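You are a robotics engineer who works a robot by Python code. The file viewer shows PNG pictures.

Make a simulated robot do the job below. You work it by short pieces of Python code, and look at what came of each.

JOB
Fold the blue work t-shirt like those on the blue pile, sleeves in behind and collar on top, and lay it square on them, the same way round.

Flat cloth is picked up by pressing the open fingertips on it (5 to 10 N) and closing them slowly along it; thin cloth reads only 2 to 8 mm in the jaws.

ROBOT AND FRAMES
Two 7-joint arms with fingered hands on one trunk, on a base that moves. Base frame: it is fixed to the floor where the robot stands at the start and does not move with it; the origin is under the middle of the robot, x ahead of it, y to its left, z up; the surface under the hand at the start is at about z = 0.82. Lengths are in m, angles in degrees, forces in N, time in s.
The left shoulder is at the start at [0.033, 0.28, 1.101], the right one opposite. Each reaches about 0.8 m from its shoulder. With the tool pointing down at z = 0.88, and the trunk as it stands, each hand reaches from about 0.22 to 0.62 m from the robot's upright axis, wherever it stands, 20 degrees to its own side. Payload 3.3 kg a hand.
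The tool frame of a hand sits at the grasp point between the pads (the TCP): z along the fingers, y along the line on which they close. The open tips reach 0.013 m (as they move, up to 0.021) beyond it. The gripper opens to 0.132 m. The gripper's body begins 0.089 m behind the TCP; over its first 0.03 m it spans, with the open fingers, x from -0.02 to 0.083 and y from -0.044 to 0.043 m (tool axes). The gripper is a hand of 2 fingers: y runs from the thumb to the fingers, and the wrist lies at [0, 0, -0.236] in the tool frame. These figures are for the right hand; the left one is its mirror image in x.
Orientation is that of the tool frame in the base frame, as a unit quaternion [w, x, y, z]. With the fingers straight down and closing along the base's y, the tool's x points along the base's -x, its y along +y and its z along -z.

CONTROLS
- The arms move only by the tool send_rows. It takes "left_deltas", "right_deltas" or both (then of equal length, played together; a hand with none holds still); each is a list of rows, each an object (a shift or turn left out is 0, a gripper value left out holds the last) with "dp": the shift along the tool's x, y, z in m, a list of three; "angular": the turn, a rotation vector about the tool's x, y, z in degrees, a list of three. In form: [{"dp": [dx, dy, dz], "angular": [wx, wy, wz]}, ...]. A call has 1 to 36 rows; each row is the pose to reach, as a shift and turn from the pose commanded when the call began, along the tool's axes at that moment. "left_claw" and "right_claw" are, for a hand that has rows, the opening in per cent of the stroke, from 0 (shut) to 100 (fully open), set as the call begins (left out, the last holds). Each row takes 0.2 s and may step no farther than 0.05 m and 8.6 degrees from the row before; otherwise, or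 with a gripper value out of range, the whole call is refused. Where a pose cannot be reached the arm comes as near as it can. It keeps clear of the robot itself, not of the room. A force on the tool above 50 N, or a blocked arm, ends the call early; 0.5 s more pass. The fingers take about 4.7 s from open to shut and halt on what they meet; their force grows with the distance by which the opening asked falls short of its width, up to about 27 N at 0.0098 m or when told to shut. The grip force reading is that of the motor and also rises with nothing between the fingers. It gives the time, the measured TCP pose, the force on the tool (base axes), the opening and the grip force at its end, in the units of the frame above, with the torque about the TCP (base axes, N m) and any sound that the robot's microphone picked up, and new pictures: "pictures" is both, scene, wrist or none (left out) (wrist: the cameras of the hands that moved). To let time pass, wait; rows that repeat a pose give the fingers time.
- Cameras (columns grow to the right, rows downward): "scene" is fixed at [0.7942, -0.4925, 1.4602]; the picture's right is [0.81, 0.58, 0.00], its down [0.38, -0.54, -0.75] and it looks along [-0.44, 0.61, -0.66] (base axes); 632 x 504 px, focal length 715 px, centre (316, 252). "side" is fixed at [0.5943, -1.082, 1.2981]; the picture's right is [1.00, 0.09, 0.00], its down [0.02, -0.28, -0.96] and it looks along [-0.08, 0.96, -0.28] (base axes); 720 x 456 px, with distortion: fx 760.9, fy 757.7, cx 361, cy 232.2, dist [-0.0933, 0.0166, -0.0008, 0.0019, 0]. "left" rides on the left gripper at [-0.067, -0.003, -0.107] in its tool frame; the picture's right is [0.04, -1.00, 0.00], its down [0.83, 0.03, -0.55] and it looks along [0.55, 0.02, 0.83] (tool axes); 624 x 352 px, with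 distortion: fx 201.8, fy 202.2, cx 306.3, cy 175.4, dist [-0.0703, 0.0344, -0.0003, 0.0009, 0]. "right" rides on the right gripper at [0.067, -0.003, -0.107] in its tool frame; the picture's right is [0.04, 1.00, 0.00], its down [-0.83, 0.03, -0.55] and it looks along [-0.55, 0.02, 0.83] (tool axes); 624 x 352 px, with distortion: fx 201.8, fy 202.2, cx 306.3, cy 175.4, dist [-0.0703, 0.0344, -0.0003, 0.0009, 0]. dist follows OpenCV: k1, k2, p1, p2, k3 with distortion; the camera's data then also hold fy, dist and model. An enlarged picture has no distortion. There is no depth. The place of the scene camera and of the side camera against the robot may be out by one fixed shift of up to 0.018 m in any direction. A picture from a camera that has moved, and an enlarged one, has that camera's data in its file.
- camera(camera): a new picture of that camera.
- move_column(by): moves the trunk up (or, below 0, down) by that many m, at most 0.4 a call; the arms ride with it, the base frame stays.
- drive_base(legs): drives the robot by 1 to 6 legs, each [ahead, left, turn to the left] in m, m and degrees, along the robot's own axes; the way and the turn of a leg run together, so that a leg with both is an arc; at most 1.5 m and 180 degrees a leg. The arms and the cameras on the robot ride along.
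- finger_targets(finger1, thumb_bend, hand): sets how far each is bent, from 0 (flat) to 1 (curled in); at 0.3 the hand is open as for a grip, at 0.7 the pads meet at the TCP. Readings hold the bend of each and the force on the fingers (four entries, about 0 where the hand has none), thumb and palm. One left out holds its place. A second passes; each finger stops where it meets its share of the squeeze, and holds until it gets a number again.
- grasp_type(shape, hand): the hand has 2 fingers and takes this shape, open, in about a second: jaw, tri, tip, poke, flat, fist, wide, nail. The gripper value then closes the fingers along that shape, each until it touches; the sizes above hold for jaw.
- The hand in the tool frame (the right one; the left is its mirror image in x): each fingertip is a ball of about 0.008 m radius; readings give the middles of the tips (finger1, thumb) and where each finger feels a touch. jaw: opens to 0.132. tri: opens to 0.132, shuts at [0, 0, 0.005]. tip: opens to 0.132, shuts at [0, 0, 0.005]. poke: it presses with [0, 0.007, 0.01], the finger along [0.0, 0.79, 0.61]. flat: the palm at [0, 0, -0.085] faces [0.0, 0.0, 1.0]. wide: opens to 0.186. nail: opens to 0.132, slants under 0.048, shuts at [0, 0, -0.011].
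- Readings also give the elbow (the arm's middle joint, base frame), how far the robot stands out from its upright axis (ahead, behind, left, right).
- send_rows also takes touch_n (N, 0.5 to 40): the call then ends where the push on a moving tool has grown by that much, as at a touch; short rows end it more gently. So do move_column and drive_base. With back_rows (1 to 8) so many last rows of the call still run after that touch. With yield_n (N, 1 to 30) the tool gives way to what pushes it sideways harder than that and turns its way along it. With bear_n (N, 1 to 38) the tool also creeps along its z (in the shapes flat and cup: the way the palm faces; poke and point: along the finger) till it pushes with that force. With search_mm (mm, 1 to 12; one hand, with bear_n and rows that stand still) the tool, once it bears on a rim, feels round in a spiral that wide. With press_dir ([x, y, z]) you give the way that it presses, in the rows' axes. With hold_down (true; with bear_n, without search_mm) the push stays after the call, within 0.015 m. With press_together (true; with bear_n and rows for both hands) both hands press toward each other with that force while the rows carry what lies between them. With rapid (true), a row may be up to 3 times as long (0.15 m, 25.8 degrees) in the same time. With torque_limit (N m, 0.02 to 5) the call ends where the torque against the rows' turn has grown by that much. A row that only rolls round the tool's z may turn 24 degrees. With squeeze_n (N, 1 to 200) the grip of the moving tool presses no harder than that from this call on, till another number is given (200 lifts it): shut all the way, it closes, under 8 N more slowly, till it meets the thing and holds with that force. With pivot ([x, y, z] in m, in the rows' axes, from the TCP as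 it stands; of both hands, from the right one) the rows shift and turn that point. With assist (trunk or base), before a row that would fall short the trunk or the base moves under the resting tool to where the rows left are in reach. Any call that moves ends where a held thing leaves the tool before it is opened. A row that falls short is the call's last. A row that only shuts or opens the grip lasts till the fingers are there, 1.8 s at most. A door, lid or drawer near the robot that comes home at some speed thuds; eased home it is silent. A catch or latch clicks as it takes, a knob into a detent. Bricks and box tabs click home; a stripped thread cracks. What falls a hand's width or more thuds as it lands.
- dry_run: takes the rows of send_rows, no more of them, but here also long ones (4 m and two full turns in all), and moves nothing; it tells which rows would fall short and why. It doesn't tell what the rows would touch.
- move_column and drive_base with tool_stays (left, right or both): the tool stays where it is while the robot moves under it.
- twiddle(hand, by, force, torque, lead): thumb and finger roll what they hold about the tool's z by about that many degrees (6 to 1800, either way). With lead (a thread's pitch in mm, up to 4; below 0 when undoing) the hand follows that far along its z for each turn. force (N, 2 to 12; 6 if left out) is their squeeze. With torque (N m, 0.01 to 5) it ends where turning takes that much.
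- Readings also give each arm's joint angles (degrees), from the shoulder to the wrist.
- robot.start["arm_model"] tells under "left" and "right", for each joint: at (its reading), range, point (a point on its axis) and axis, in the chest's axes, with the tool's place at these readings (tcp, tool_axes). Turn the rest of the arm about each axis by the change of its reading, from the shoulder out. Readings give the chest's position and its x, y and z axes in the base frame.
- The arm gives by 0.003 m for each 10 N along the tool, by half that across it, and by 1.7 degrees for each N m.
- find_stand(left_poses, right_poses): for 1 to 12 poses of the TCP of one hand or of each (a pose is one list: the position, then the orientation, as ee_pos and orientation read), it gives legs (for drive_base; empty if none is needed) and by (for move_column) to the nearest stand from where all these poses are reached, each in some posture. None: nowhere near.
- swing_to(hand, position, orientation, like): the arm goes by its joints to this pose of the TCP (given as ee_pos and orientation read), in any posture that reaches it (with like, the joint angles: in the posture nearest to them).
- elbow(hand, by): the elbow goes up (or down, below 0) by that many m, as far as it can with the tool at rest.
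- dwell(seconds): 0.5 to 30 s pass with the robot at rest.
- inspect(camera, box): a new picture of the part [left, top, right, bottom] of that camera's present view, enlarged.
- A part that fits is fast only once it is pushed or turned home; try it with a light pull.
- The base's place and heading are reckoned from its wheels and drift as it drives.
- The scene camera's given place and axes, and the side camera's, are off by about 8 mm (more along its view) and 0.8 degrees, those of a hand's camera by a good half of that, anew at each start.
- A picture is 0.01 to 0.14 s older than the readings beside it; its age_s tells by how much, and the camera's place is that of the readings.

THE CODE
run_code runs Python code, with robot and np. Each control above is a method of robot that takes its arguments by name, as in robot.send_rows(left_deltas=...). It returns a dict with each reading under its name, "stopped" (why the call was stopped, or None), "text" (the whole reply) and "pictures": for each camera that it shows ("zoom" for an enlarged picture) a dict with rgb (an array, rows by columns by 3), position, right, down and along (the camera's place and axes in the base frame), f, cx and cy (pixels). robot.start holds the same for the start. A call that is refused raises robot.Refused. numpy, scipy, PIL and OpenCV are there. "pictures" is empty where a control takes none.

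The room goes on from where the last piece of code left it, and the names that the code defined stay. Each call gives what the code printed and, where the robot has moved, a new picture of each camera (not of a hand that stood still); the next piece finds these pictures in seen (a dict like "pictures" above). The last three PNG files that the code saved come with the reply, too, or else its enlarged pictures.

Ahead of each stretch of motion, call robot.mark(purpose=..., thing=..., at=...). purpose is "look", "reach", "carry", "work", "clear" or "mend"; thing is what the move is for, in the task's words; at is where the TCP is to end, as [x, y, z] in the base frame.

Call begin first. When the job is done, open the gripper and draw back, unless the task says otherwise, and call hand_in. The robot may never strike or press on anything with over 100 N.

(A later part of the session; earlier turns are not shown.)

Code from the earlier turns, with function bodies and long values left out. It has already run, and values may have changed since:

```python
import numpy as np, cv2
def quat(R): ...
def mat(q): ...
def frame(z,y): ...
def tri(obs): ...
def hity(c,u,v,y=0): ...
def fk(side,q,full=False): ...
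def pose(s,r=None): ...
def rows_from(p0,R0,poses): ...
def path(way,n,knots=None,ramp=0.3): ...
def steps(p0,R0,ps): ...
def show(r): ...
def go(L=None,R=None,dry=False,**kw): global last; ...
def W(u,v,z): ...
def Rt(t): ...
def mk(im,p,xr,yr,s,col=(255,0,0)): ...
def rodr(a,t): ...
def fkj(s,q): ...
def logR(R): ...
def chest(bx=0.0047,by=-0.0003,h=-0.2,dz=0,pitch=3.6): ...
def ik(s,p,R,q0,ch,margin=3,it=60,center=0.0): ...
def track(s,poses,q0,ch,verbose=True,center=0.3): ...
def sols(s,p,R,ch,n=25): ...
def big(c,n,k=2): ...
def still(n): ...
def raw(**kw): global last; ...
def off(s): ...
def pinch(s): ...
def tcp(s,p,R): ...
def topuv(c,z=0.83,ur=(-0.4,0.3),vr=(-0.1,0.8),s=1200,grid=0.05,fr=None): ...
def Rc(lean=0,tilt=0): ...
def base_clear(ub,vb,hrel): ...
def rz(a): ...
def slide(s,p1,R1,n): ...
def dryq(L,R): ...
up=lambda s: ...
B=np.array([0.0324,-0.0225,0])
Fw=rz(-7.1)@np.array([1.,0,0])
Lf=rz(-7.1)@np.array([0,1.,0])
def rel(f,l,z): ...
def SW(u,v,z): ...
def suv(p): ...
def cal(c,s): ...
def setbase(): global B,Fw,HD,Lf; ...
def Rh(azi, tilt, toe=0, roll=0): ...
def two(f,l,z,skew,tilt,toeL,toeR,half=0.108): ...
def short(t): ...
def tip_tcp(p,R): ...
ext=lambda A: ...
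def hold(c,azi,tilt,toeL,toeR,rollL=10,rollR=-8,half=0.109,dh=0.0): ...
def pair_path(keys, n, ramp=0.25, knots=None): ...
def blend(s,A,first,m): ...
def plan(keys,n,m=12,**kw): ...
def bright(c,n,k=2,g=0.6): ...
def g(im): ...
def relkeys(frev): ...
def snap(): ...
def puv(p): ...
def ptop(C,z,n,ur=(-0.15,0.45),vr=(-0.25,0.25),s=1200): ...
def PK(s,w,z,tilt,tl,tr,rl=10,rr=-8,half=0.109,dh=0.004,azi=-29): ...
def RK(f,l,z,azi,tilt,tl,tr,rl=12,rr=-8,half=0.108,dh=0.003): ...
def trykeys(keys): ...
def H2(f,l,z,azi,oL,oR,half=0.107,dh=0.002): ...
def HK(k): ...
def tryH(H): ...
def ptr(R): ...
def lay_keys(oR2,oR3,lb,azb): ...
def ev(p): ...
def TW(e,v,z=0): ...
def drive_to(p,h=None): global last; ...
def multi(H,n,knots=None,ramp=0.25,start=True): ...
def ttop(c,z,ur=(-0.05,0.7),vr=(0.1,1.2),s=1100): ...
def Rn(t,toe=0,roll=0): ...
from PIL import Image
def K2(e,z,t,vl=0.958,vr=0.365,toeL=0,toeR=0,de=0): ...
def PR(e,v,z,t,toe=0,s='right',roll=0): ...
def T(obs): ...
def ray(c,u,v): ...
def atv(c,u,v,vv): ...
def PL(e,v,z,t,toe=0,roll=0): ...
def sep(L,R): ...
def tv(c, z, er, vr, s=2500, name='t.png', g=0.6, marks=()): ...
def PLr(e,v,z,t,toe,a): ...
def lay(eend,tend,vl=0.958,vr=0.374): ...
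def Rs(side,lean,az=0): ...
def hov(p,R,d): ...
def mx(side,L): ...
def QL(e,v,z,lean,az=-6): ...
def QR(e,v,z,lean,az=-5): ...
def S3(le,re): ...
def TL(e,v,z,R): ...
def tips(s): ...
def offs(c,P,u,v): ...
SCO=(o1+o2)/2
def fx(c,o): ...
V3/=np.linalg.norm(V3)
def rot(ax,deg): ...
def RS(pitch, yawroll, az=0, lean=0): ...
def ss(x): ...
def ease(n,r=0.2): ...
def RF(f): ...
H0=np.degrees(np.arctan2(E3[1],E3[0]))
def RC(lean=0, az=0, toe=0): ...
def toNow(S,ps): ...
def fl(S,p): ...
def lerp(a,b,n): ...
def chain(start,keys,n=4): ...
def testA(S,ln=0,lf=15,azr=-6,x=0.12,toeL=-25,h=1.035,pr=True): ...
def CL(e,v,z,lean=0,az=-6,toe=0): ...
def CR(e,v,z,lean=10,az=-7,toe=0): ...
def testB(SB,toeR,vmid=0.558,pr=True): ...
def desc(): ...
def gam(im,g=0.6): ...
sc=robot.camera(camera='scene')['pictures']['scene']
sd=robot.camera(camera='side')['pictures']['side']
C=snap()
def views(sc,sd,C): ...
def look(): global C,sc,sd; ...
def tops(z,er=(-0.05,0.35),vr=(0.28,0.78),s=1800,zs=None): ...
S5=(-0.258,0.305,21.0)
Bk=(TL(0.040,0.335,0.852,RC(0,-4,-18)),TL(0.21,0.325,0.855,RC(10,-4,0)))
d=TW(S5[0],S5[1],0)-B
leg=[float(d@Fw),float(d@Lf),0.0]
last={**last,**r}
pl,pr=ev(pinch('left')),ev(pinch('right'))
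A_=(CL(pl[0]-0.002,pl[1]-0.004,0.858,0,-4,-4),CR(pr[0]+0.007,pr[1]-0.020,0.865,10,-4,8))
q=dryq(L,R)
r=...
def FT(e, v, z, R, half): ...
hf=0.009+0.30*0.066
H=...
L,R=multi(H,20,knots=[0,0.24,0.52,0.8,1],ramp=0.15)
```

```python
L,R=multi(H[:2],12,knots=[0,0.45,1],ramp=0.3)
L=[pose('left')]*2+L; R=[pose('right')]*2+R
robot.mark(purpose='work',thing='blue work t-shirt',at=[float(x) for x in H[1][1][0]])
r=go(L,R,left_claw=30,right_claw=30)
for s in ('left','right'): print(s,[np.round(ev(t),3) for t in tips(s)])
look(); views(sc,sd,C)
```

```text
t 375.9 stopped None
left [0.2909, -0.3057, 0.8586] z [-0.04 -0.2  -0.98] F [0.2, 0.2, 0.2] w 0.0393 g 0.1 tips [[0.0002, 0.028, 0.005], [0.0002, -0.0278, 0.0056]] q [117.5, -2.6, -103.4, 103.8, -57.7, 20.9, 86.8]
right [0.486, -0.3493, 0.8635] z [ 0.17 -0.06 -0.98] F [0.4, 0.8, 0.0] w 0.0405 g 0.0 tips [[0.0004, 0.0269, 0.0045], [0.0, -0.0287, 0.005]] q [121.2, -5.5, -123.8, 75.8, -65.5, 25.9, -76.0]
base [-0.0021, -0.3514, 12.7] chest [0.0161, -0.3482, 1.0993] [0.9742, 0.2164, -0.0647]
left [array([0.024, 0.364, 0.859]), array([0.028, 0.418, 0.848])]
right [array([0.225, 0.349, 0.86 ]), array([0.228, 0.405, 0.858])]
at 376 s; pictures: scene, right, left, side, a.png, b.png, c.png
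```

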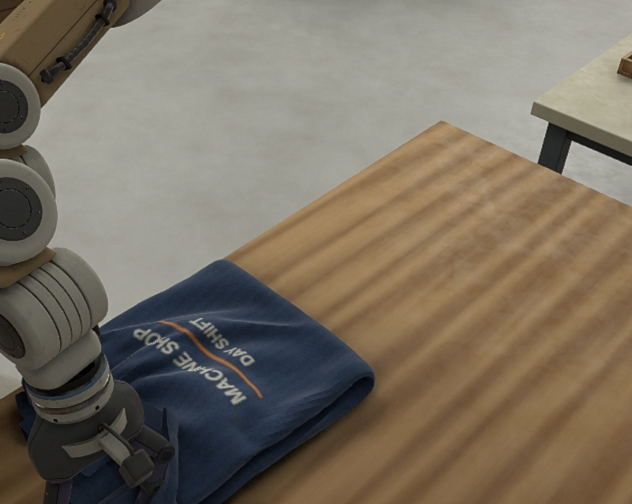

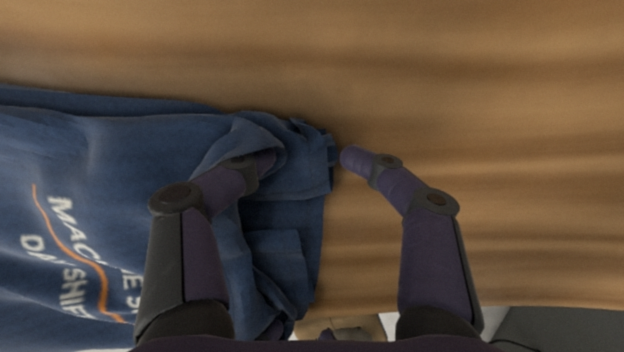

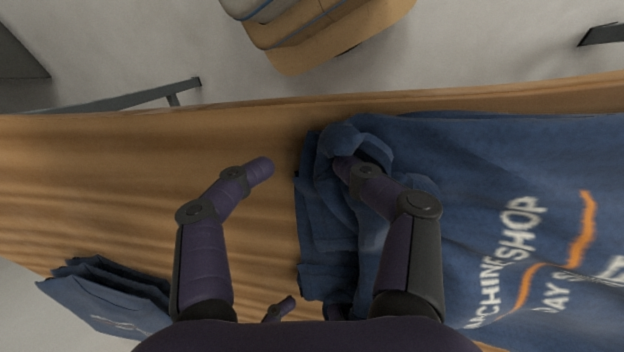

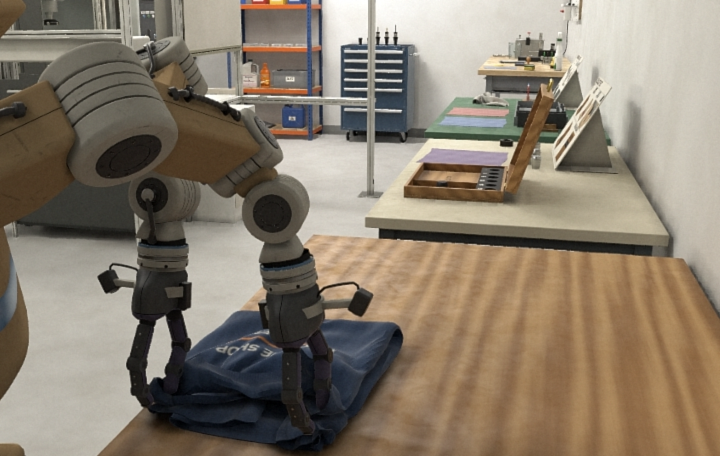

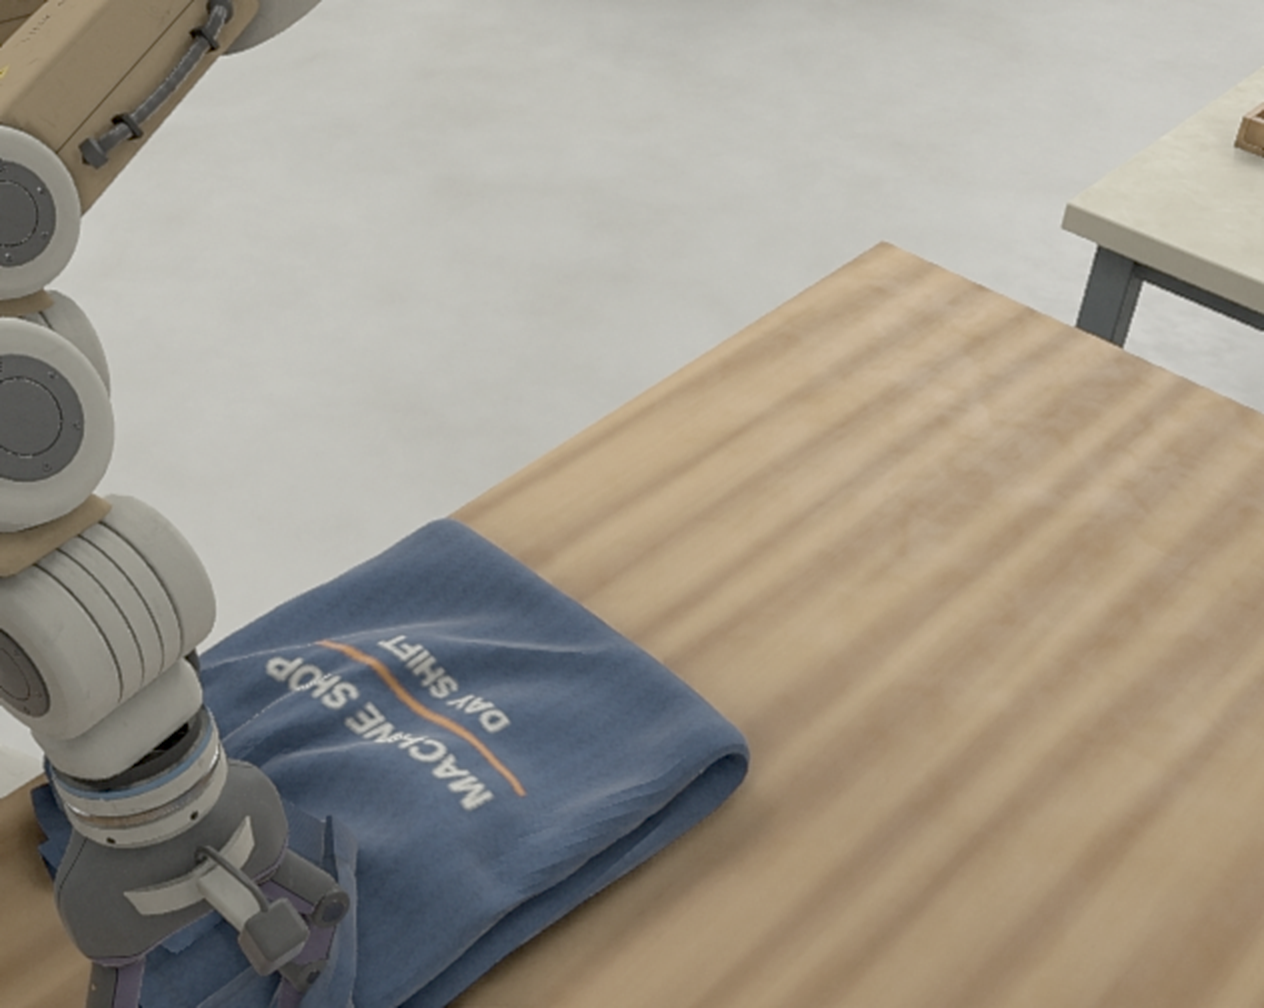

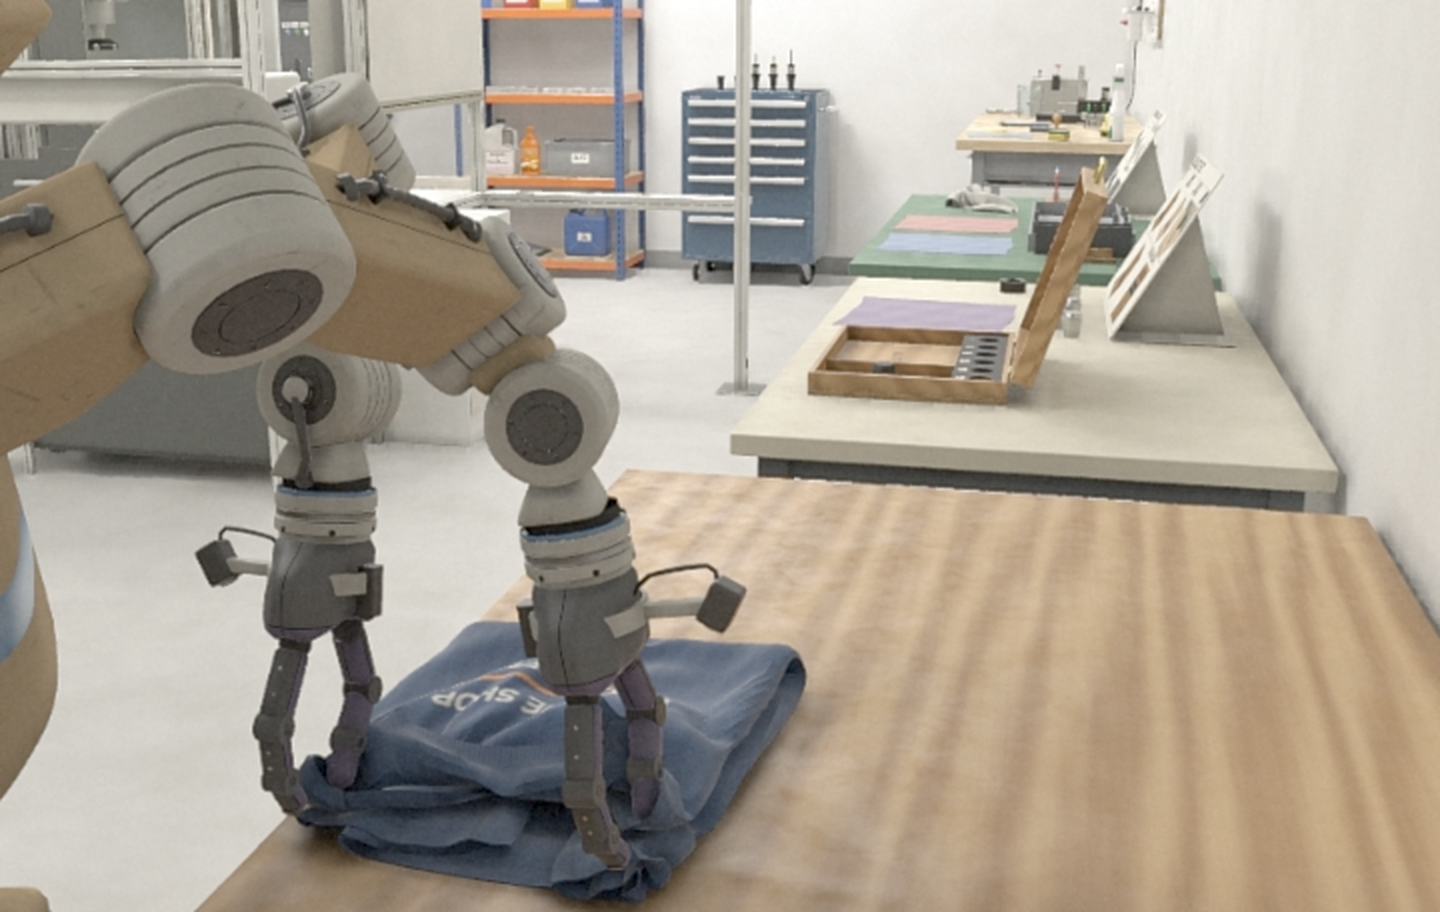

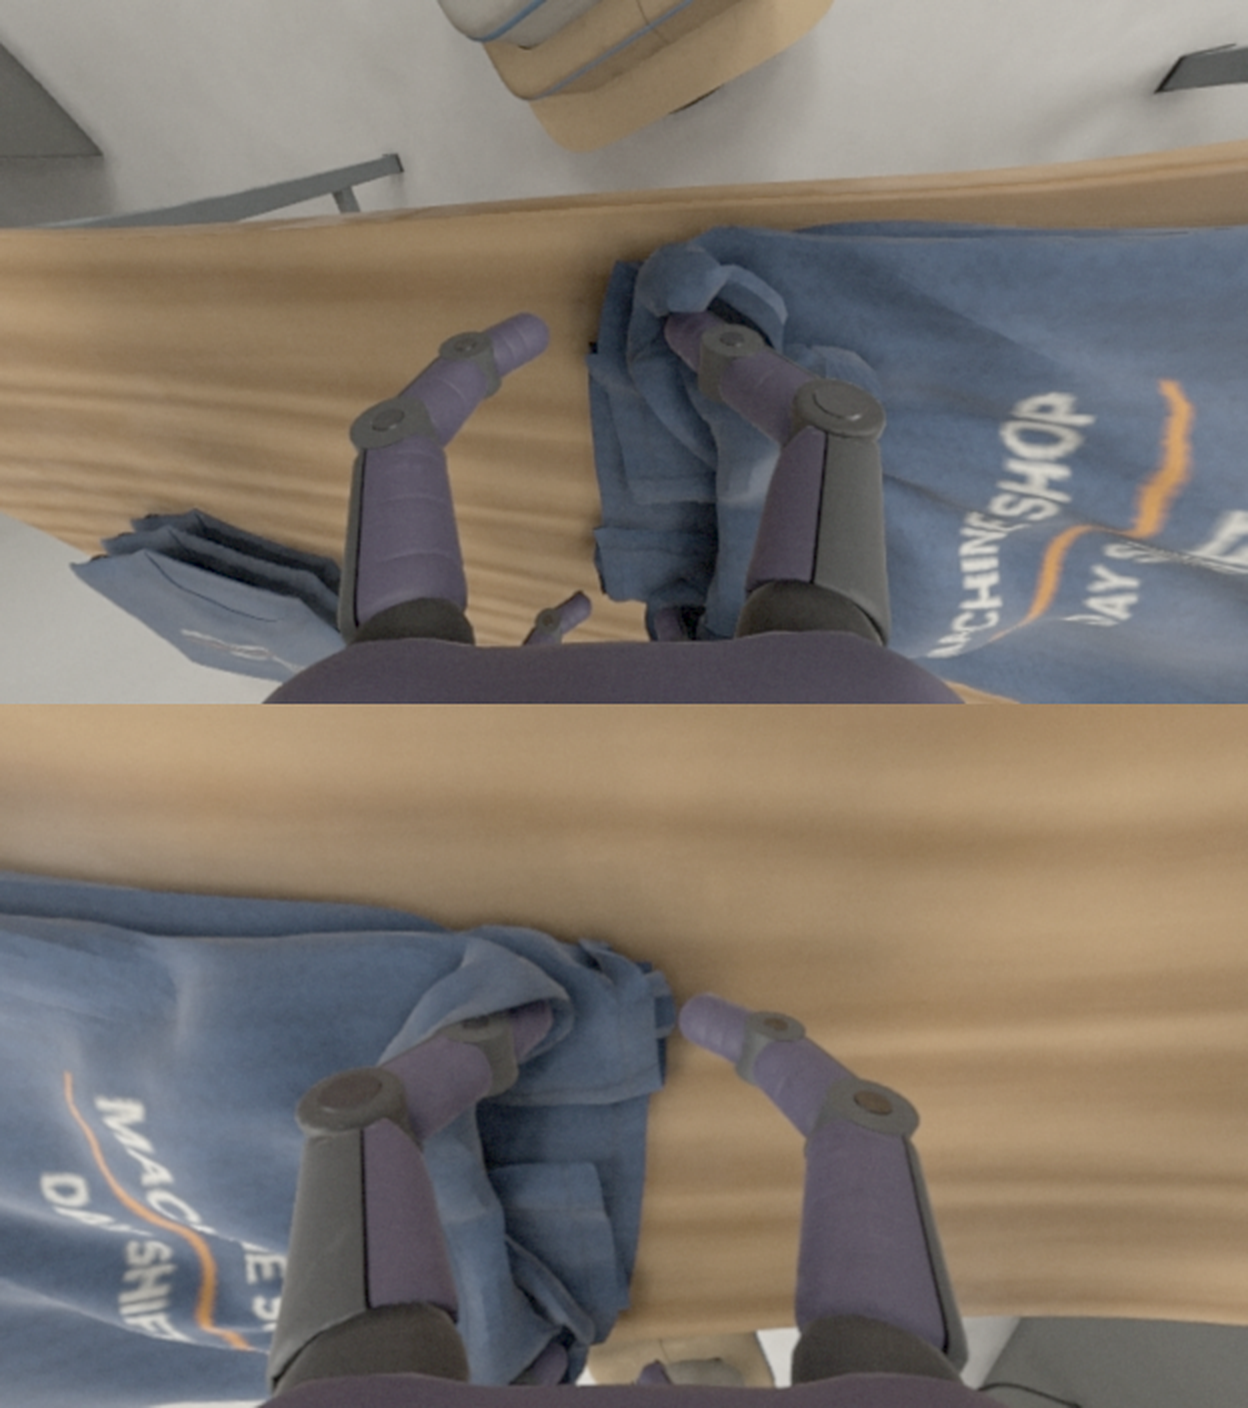

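```python
H=[(FT(0.038,0.380,0.846,RC(0,-4,-18),hf),FT(0.215,0.367,0.855,RC(10,-4,-7),hf)),
   (FT(0.043,0.342,0.844,RC(0,-4,-23),hf),FT(0.206,0.328,0.849,RC(10,-4,-9),hf))]
L,R=multi(H,12,ramp=0.25)
q=dryq(L,R); print(mx('left',L),mx('right',R),q)
robot.mark(purpose='work',thing='blue work t-shirt',at=[float(x) for x in H[1][1][0]])
if 'every' in q: r=go(L,R)
for s in ('left','right'): print(s,[np.round(ev(t),3) for t in tips(s)])
look(); views(sc,sd,C)
```

```text
[0.008 1.298] [0.008 1.108] every row is in reach
t 379.5 stopped None
left [0.2956, -0.3809, 0.8596] z [-0.08 -0.38 -0.92] F [0.3, 0.2, 0.0] w 0.0391 g 0.0 tips [[0.0002, 0.028, 0.005], [0.0002, -0.0278, 0.0056]] q [111.8, -6.5, -101.5, 96.1, -50.7, 19.3, 85.7]
right [0.4532, -0.4215, 0.8574] z [ 0.14 -0.19 -0.97] F [0.1, 0.5, 0.2] w 0.0405 g 0.0 tips [[0.0004, 0.0269, 0.0045], [0.0, -0.0287, 0.005]] q [123.6, 1.7, -123.2, 92.4, -70.1, 22.7, -71.6]
base [-0.0021, -0.3514, 12.7] chest [0.0161, -0.3487, 1.0995] [0.9742, 0.2164, -0.0646]
left [array([0.039, 0.29 , 0.866]), array([0.043, 0.341, 0.844])]
right [array([0.202, 0.273, 0.857]), array([0.206, 0.328, 0.848])]
at 380 s; pictures: scene, right, left, side, a.png, b.png, c.png
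```

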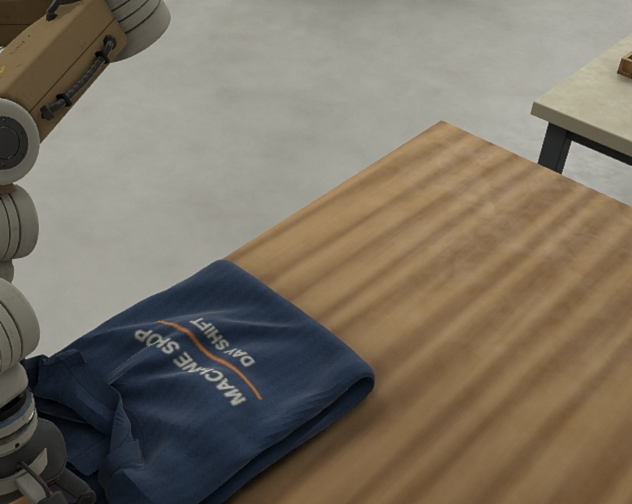

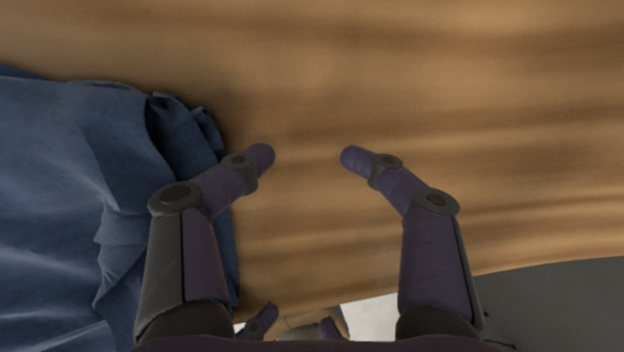

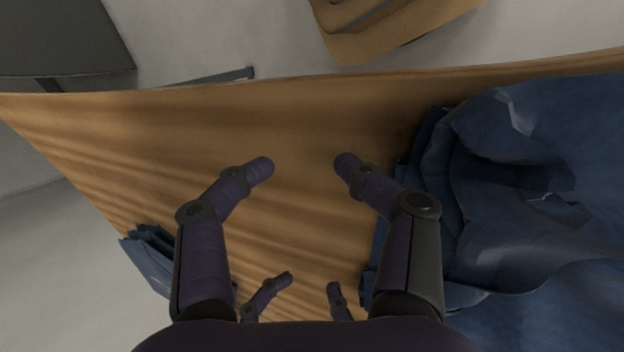

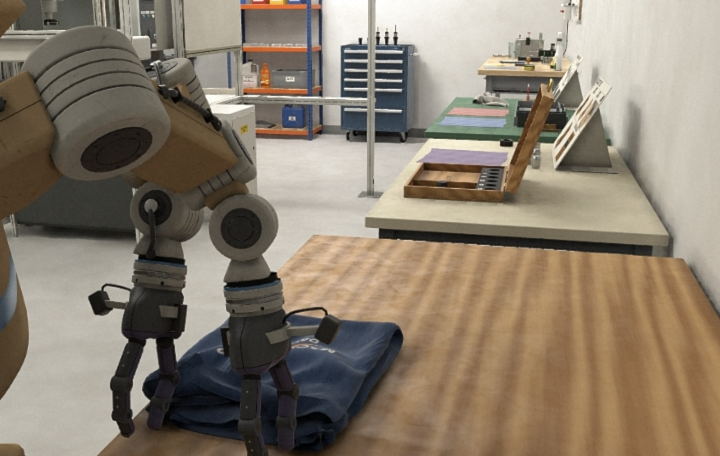

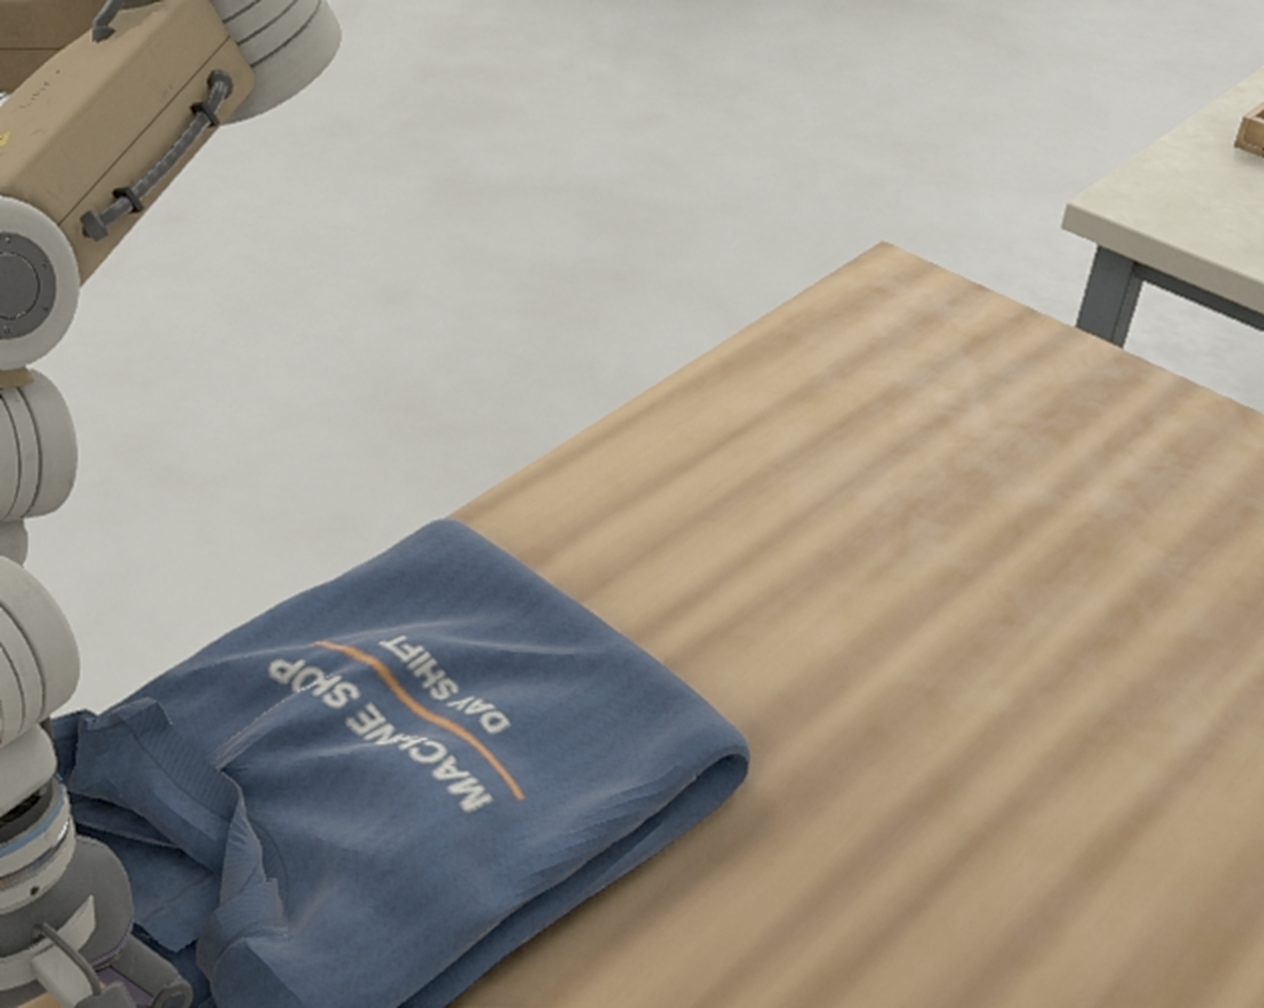

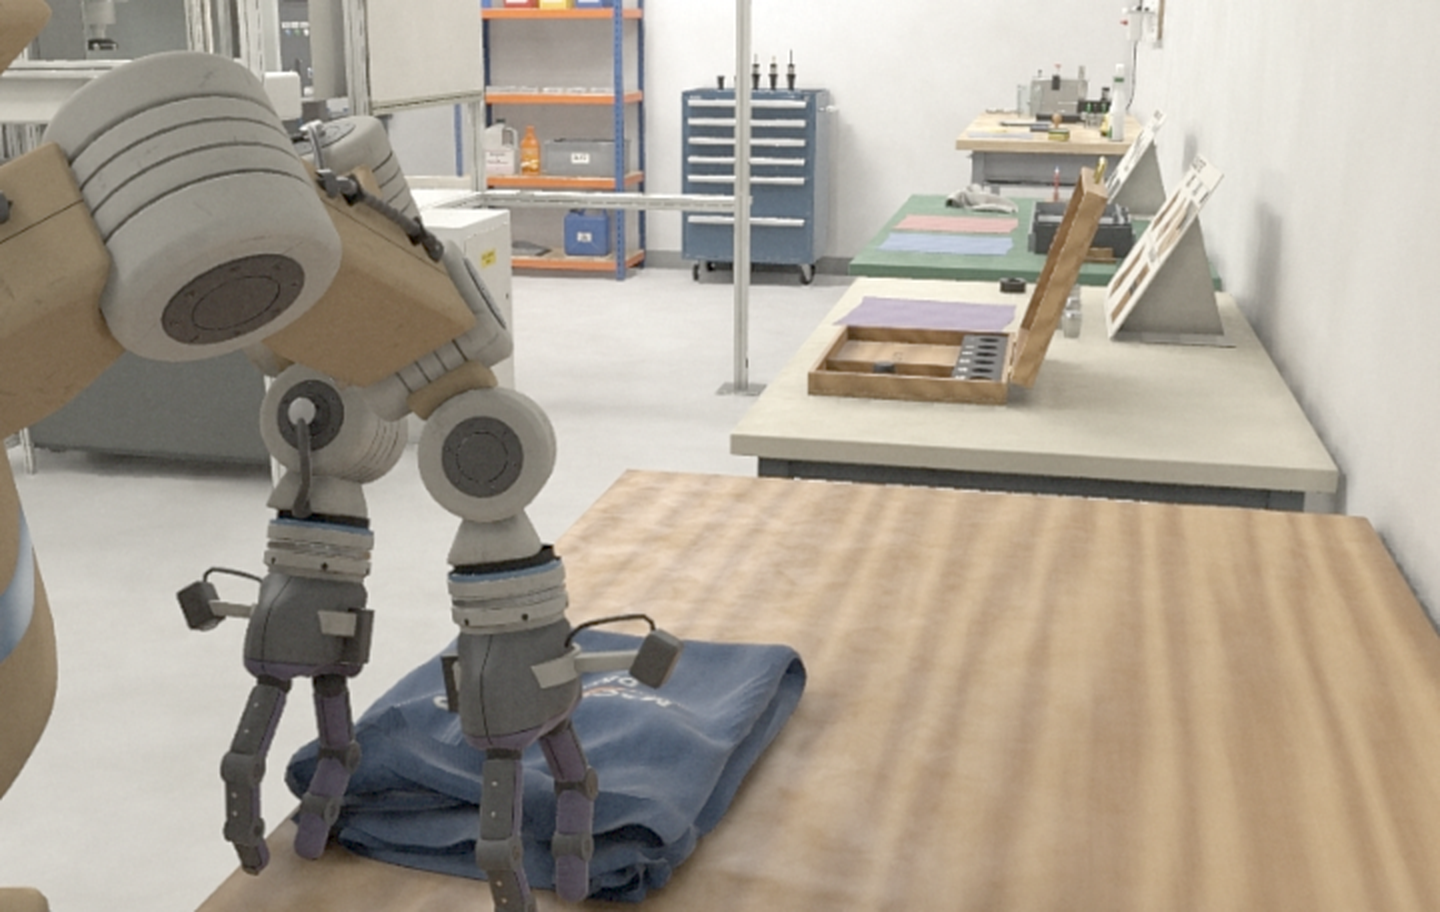

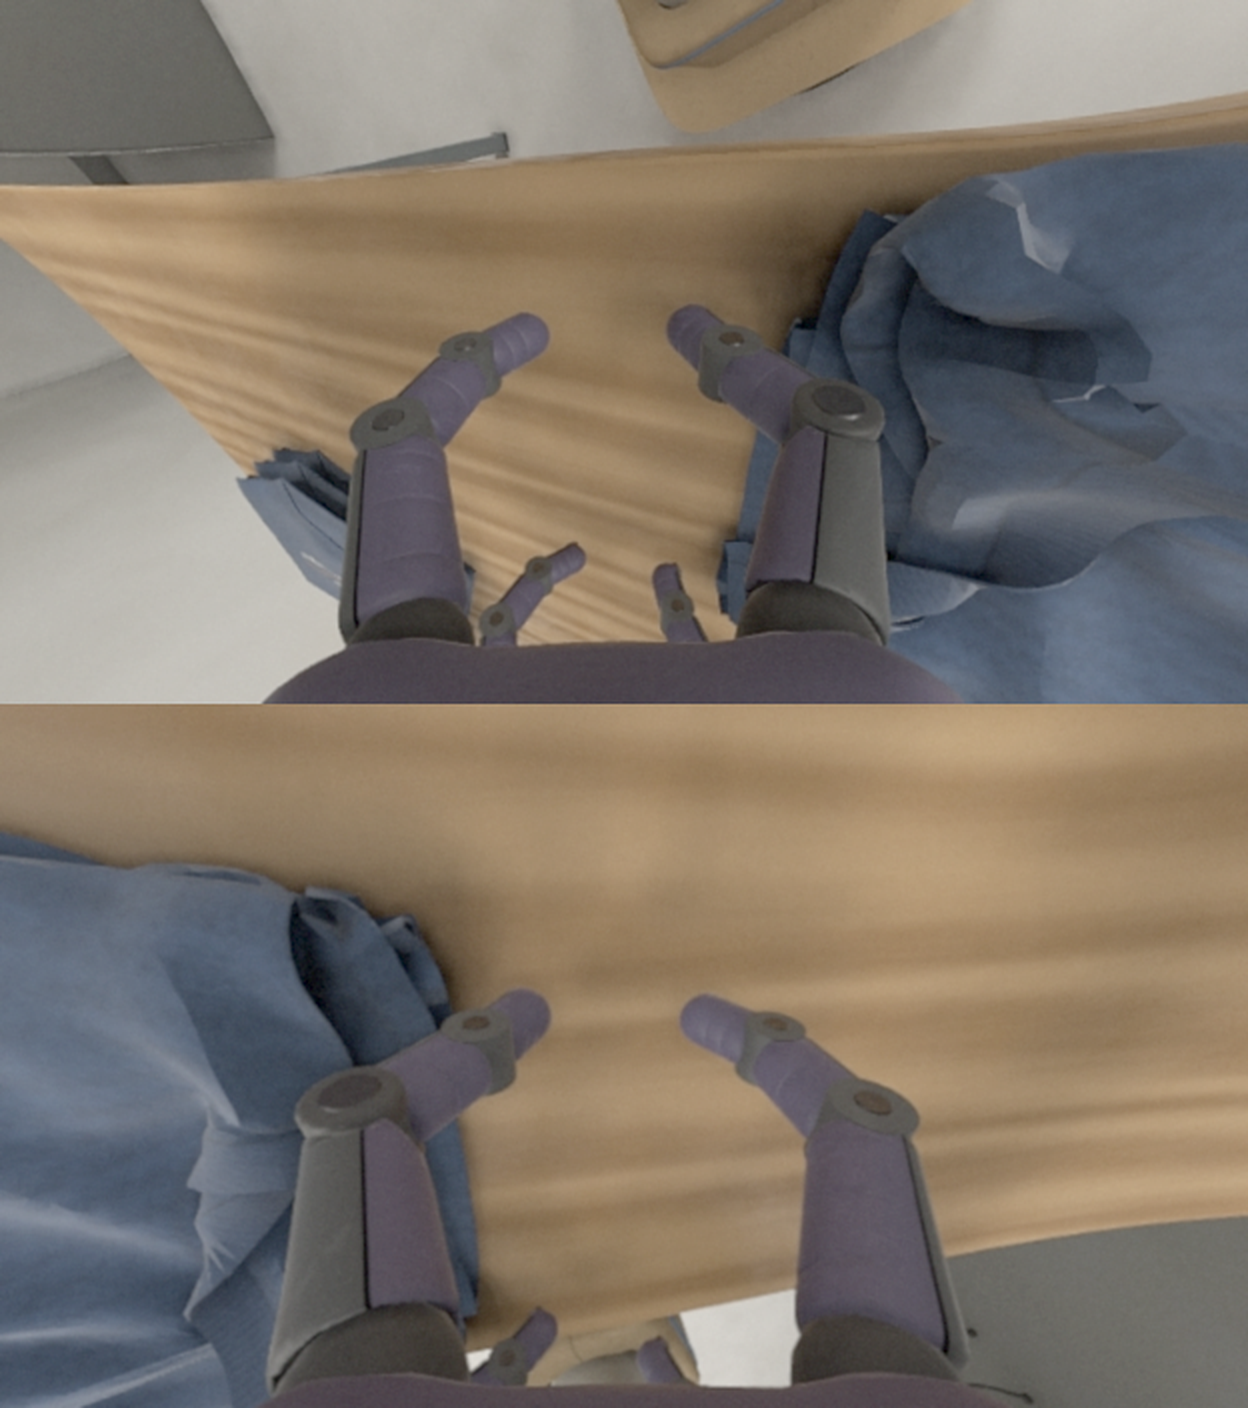

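```python
tops(0.855,er=(-0.05,0.30),vr=(0.30,0.62),s=2800)
z2=robot.inspect(camera='scene',box=[0,320,230,504])['pictures']['zoom']
Image.fromarray(gam(z2['rgb'],0.5)).resize((1380,int(1380*z2['rgb'].shape[0]/z2['rgb'].shape[1])),Image.LANCZOS).save('c.png')
```

```text
at 380 s; pictures: a.png, b.png, c.png
```

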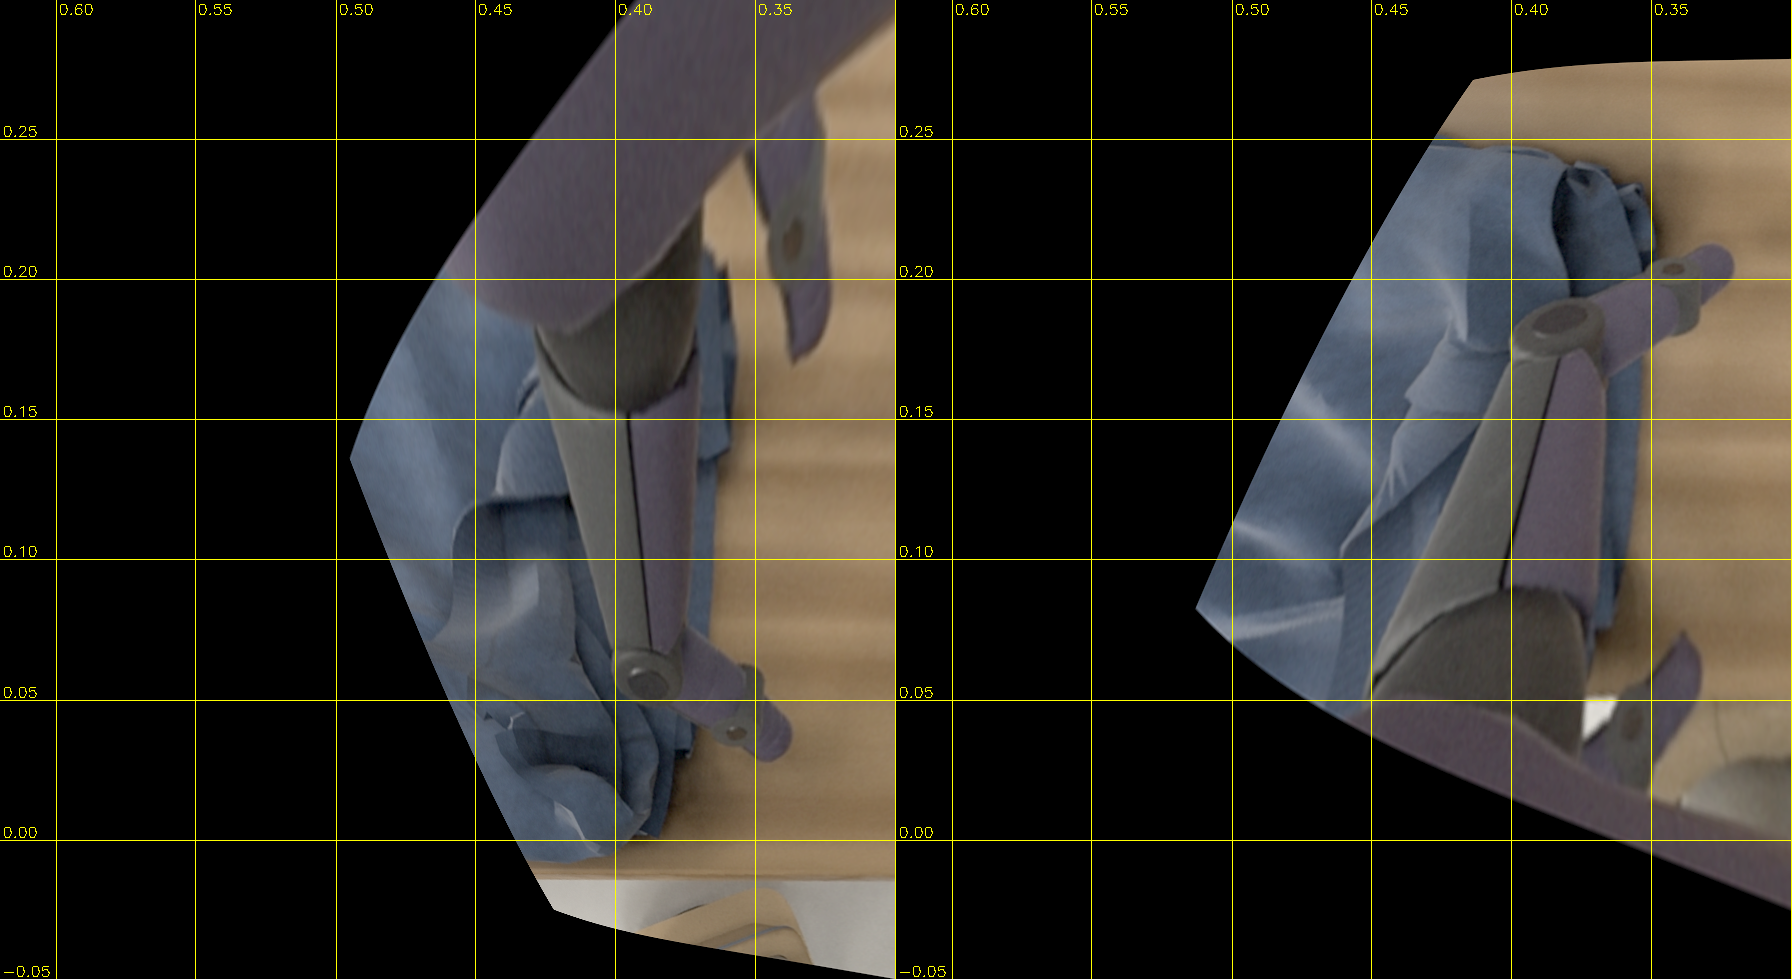

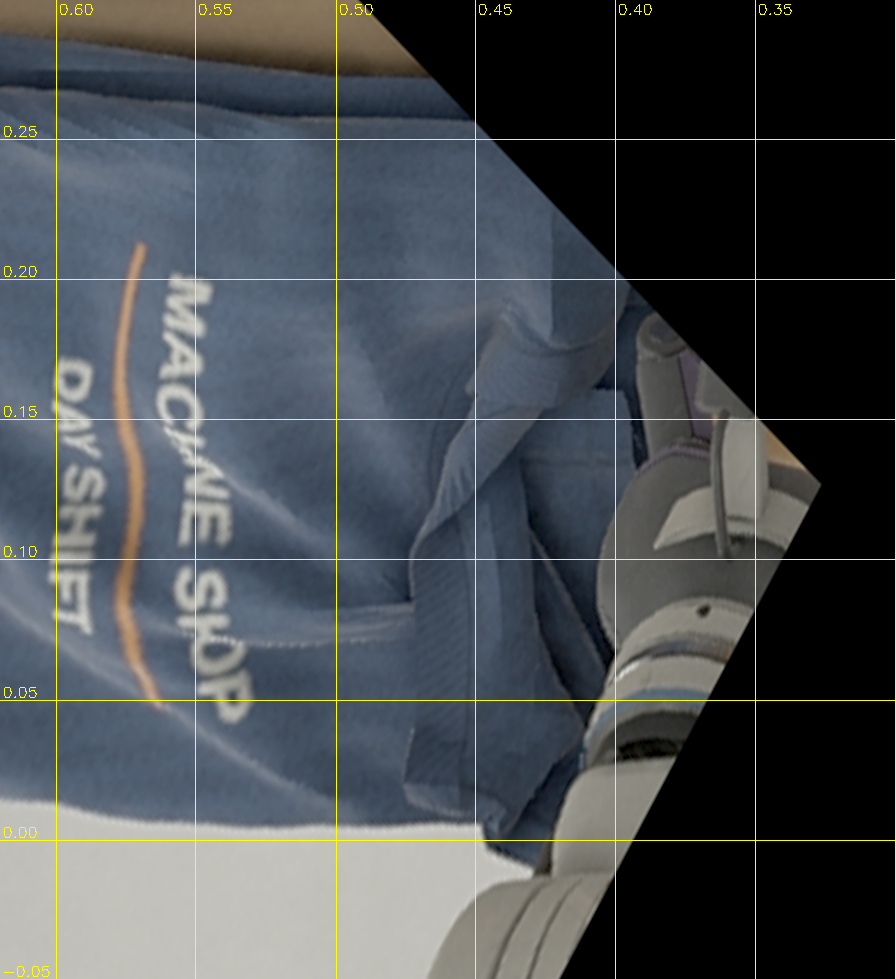

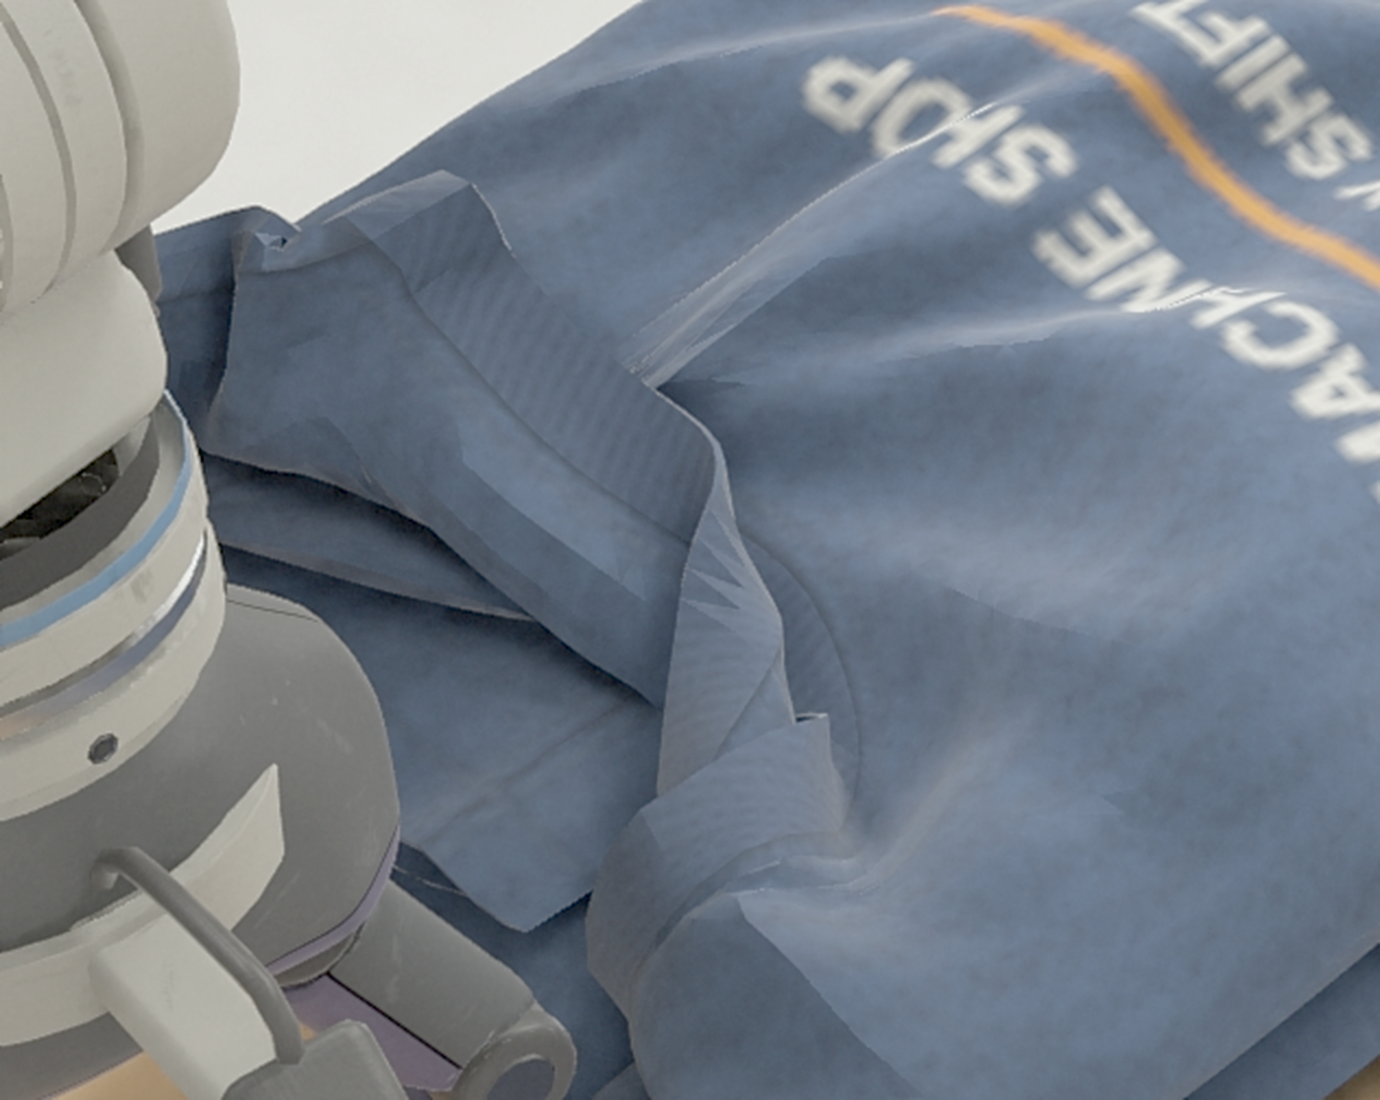

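```python
S_=fx(sc,SCO)
print('far tip',T([(S_,136.7,439.2),(C['right'],95,241)]))
print('collar mid kink',T([(S_,119,393),(C['right'],94,306)]))
print('near tip',T([(S_,75,349),(C['left'],590,215)]))
hf=0.009+0.55*0.066
for leanL,leanR in ((12,0),(12,8),(18,5),(20,10)):
  for tr in (-10,0,8):
    a=FT(0.062,0.495,0.851,RC(leanL,-4,-13),hf); b=FT(0.168,0.48,0.853,RC(leanR,-4,tr),hf)
    print(leanL,leanR,tr,dryq([a],[b])[:200])
```

```text
far tip (array([0.144, 0.459, 0.833]), array([0.001, 0.001]))
collar mid kink (array([0.088, 0.477, 0.841]), array([0.002, 0.002]))
near tip (array([0.04 , 0.456, 0.871]), array([0.013, 0.013]))
12 0 -10 right hand would fall short: row 1 (row 1: the arm would meet the robot's body; short by 0.063 m and 4.0 degrees; no clear posture reaches the last pose from here; it doe
12 0 0 every row is in reach
12 0 8 every row is in reach
12 8 -10 right hand would fall short: row 1 (row 1: the arm would meet the robot's body; short by 0.063 m and 1.0 degrees; no clear posture reaches the last pose from here; it doe
12 8 0 every row is in reach
12 8 8 every row is in reach
18 5 -10 right hand would fall short: row 1 (row 1: the arm would meet the robot's body; short by 0.063 m and 3.0 degrees; no clear posture reaches the last pose from here; it doe
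18 5 0 every row is in reach
18 5 8 every row is in reach
20 10 -10 right hand would fall short: row 1 (row 1: the arm would meet the robot's body; short by 0.065 m and 0.0 degrees; no clear posture reaches the last pose from here; it doe
20 10 0 every row is in reach
20 10 8 every row is in reach
at 380 s; pictures: scene, side
```

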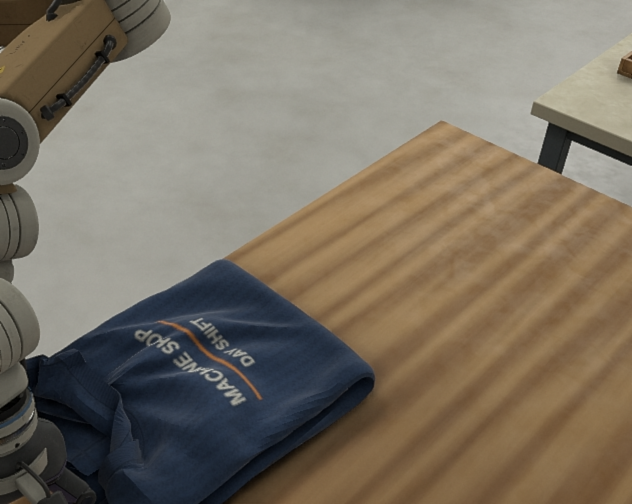

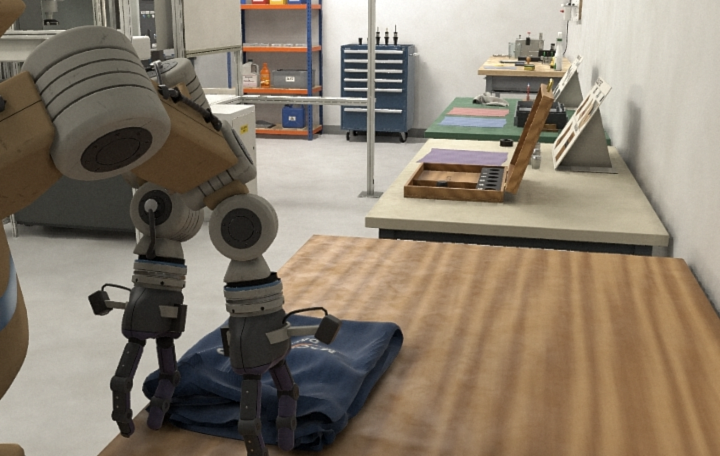

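```python
Image.fromarray(gam(C['left']['rgb'][60:352,380:624],0.5)).resize((244*4,292*4),Image.BICUBIC).save('a.png')
Image.fromarray(gam(C['right']['rgb'][60:352,0:260],0.5)).resize((260*4,292*4),Image.BICUBIC).save('b.png')
z1=robot.inspect(camera='side',box=[130,320,370,456])['pictures']['zoom']
Image.fromarray(gam(z1['rgb'],0.5)).resize((1440,int(1440*z1['rgb'].shape[0]/z1['rgb'].shape[1])),Image.LANCZOS).save('c.png')
```

```text
at 380 s; pictures: a.png, b.png, c.png
```

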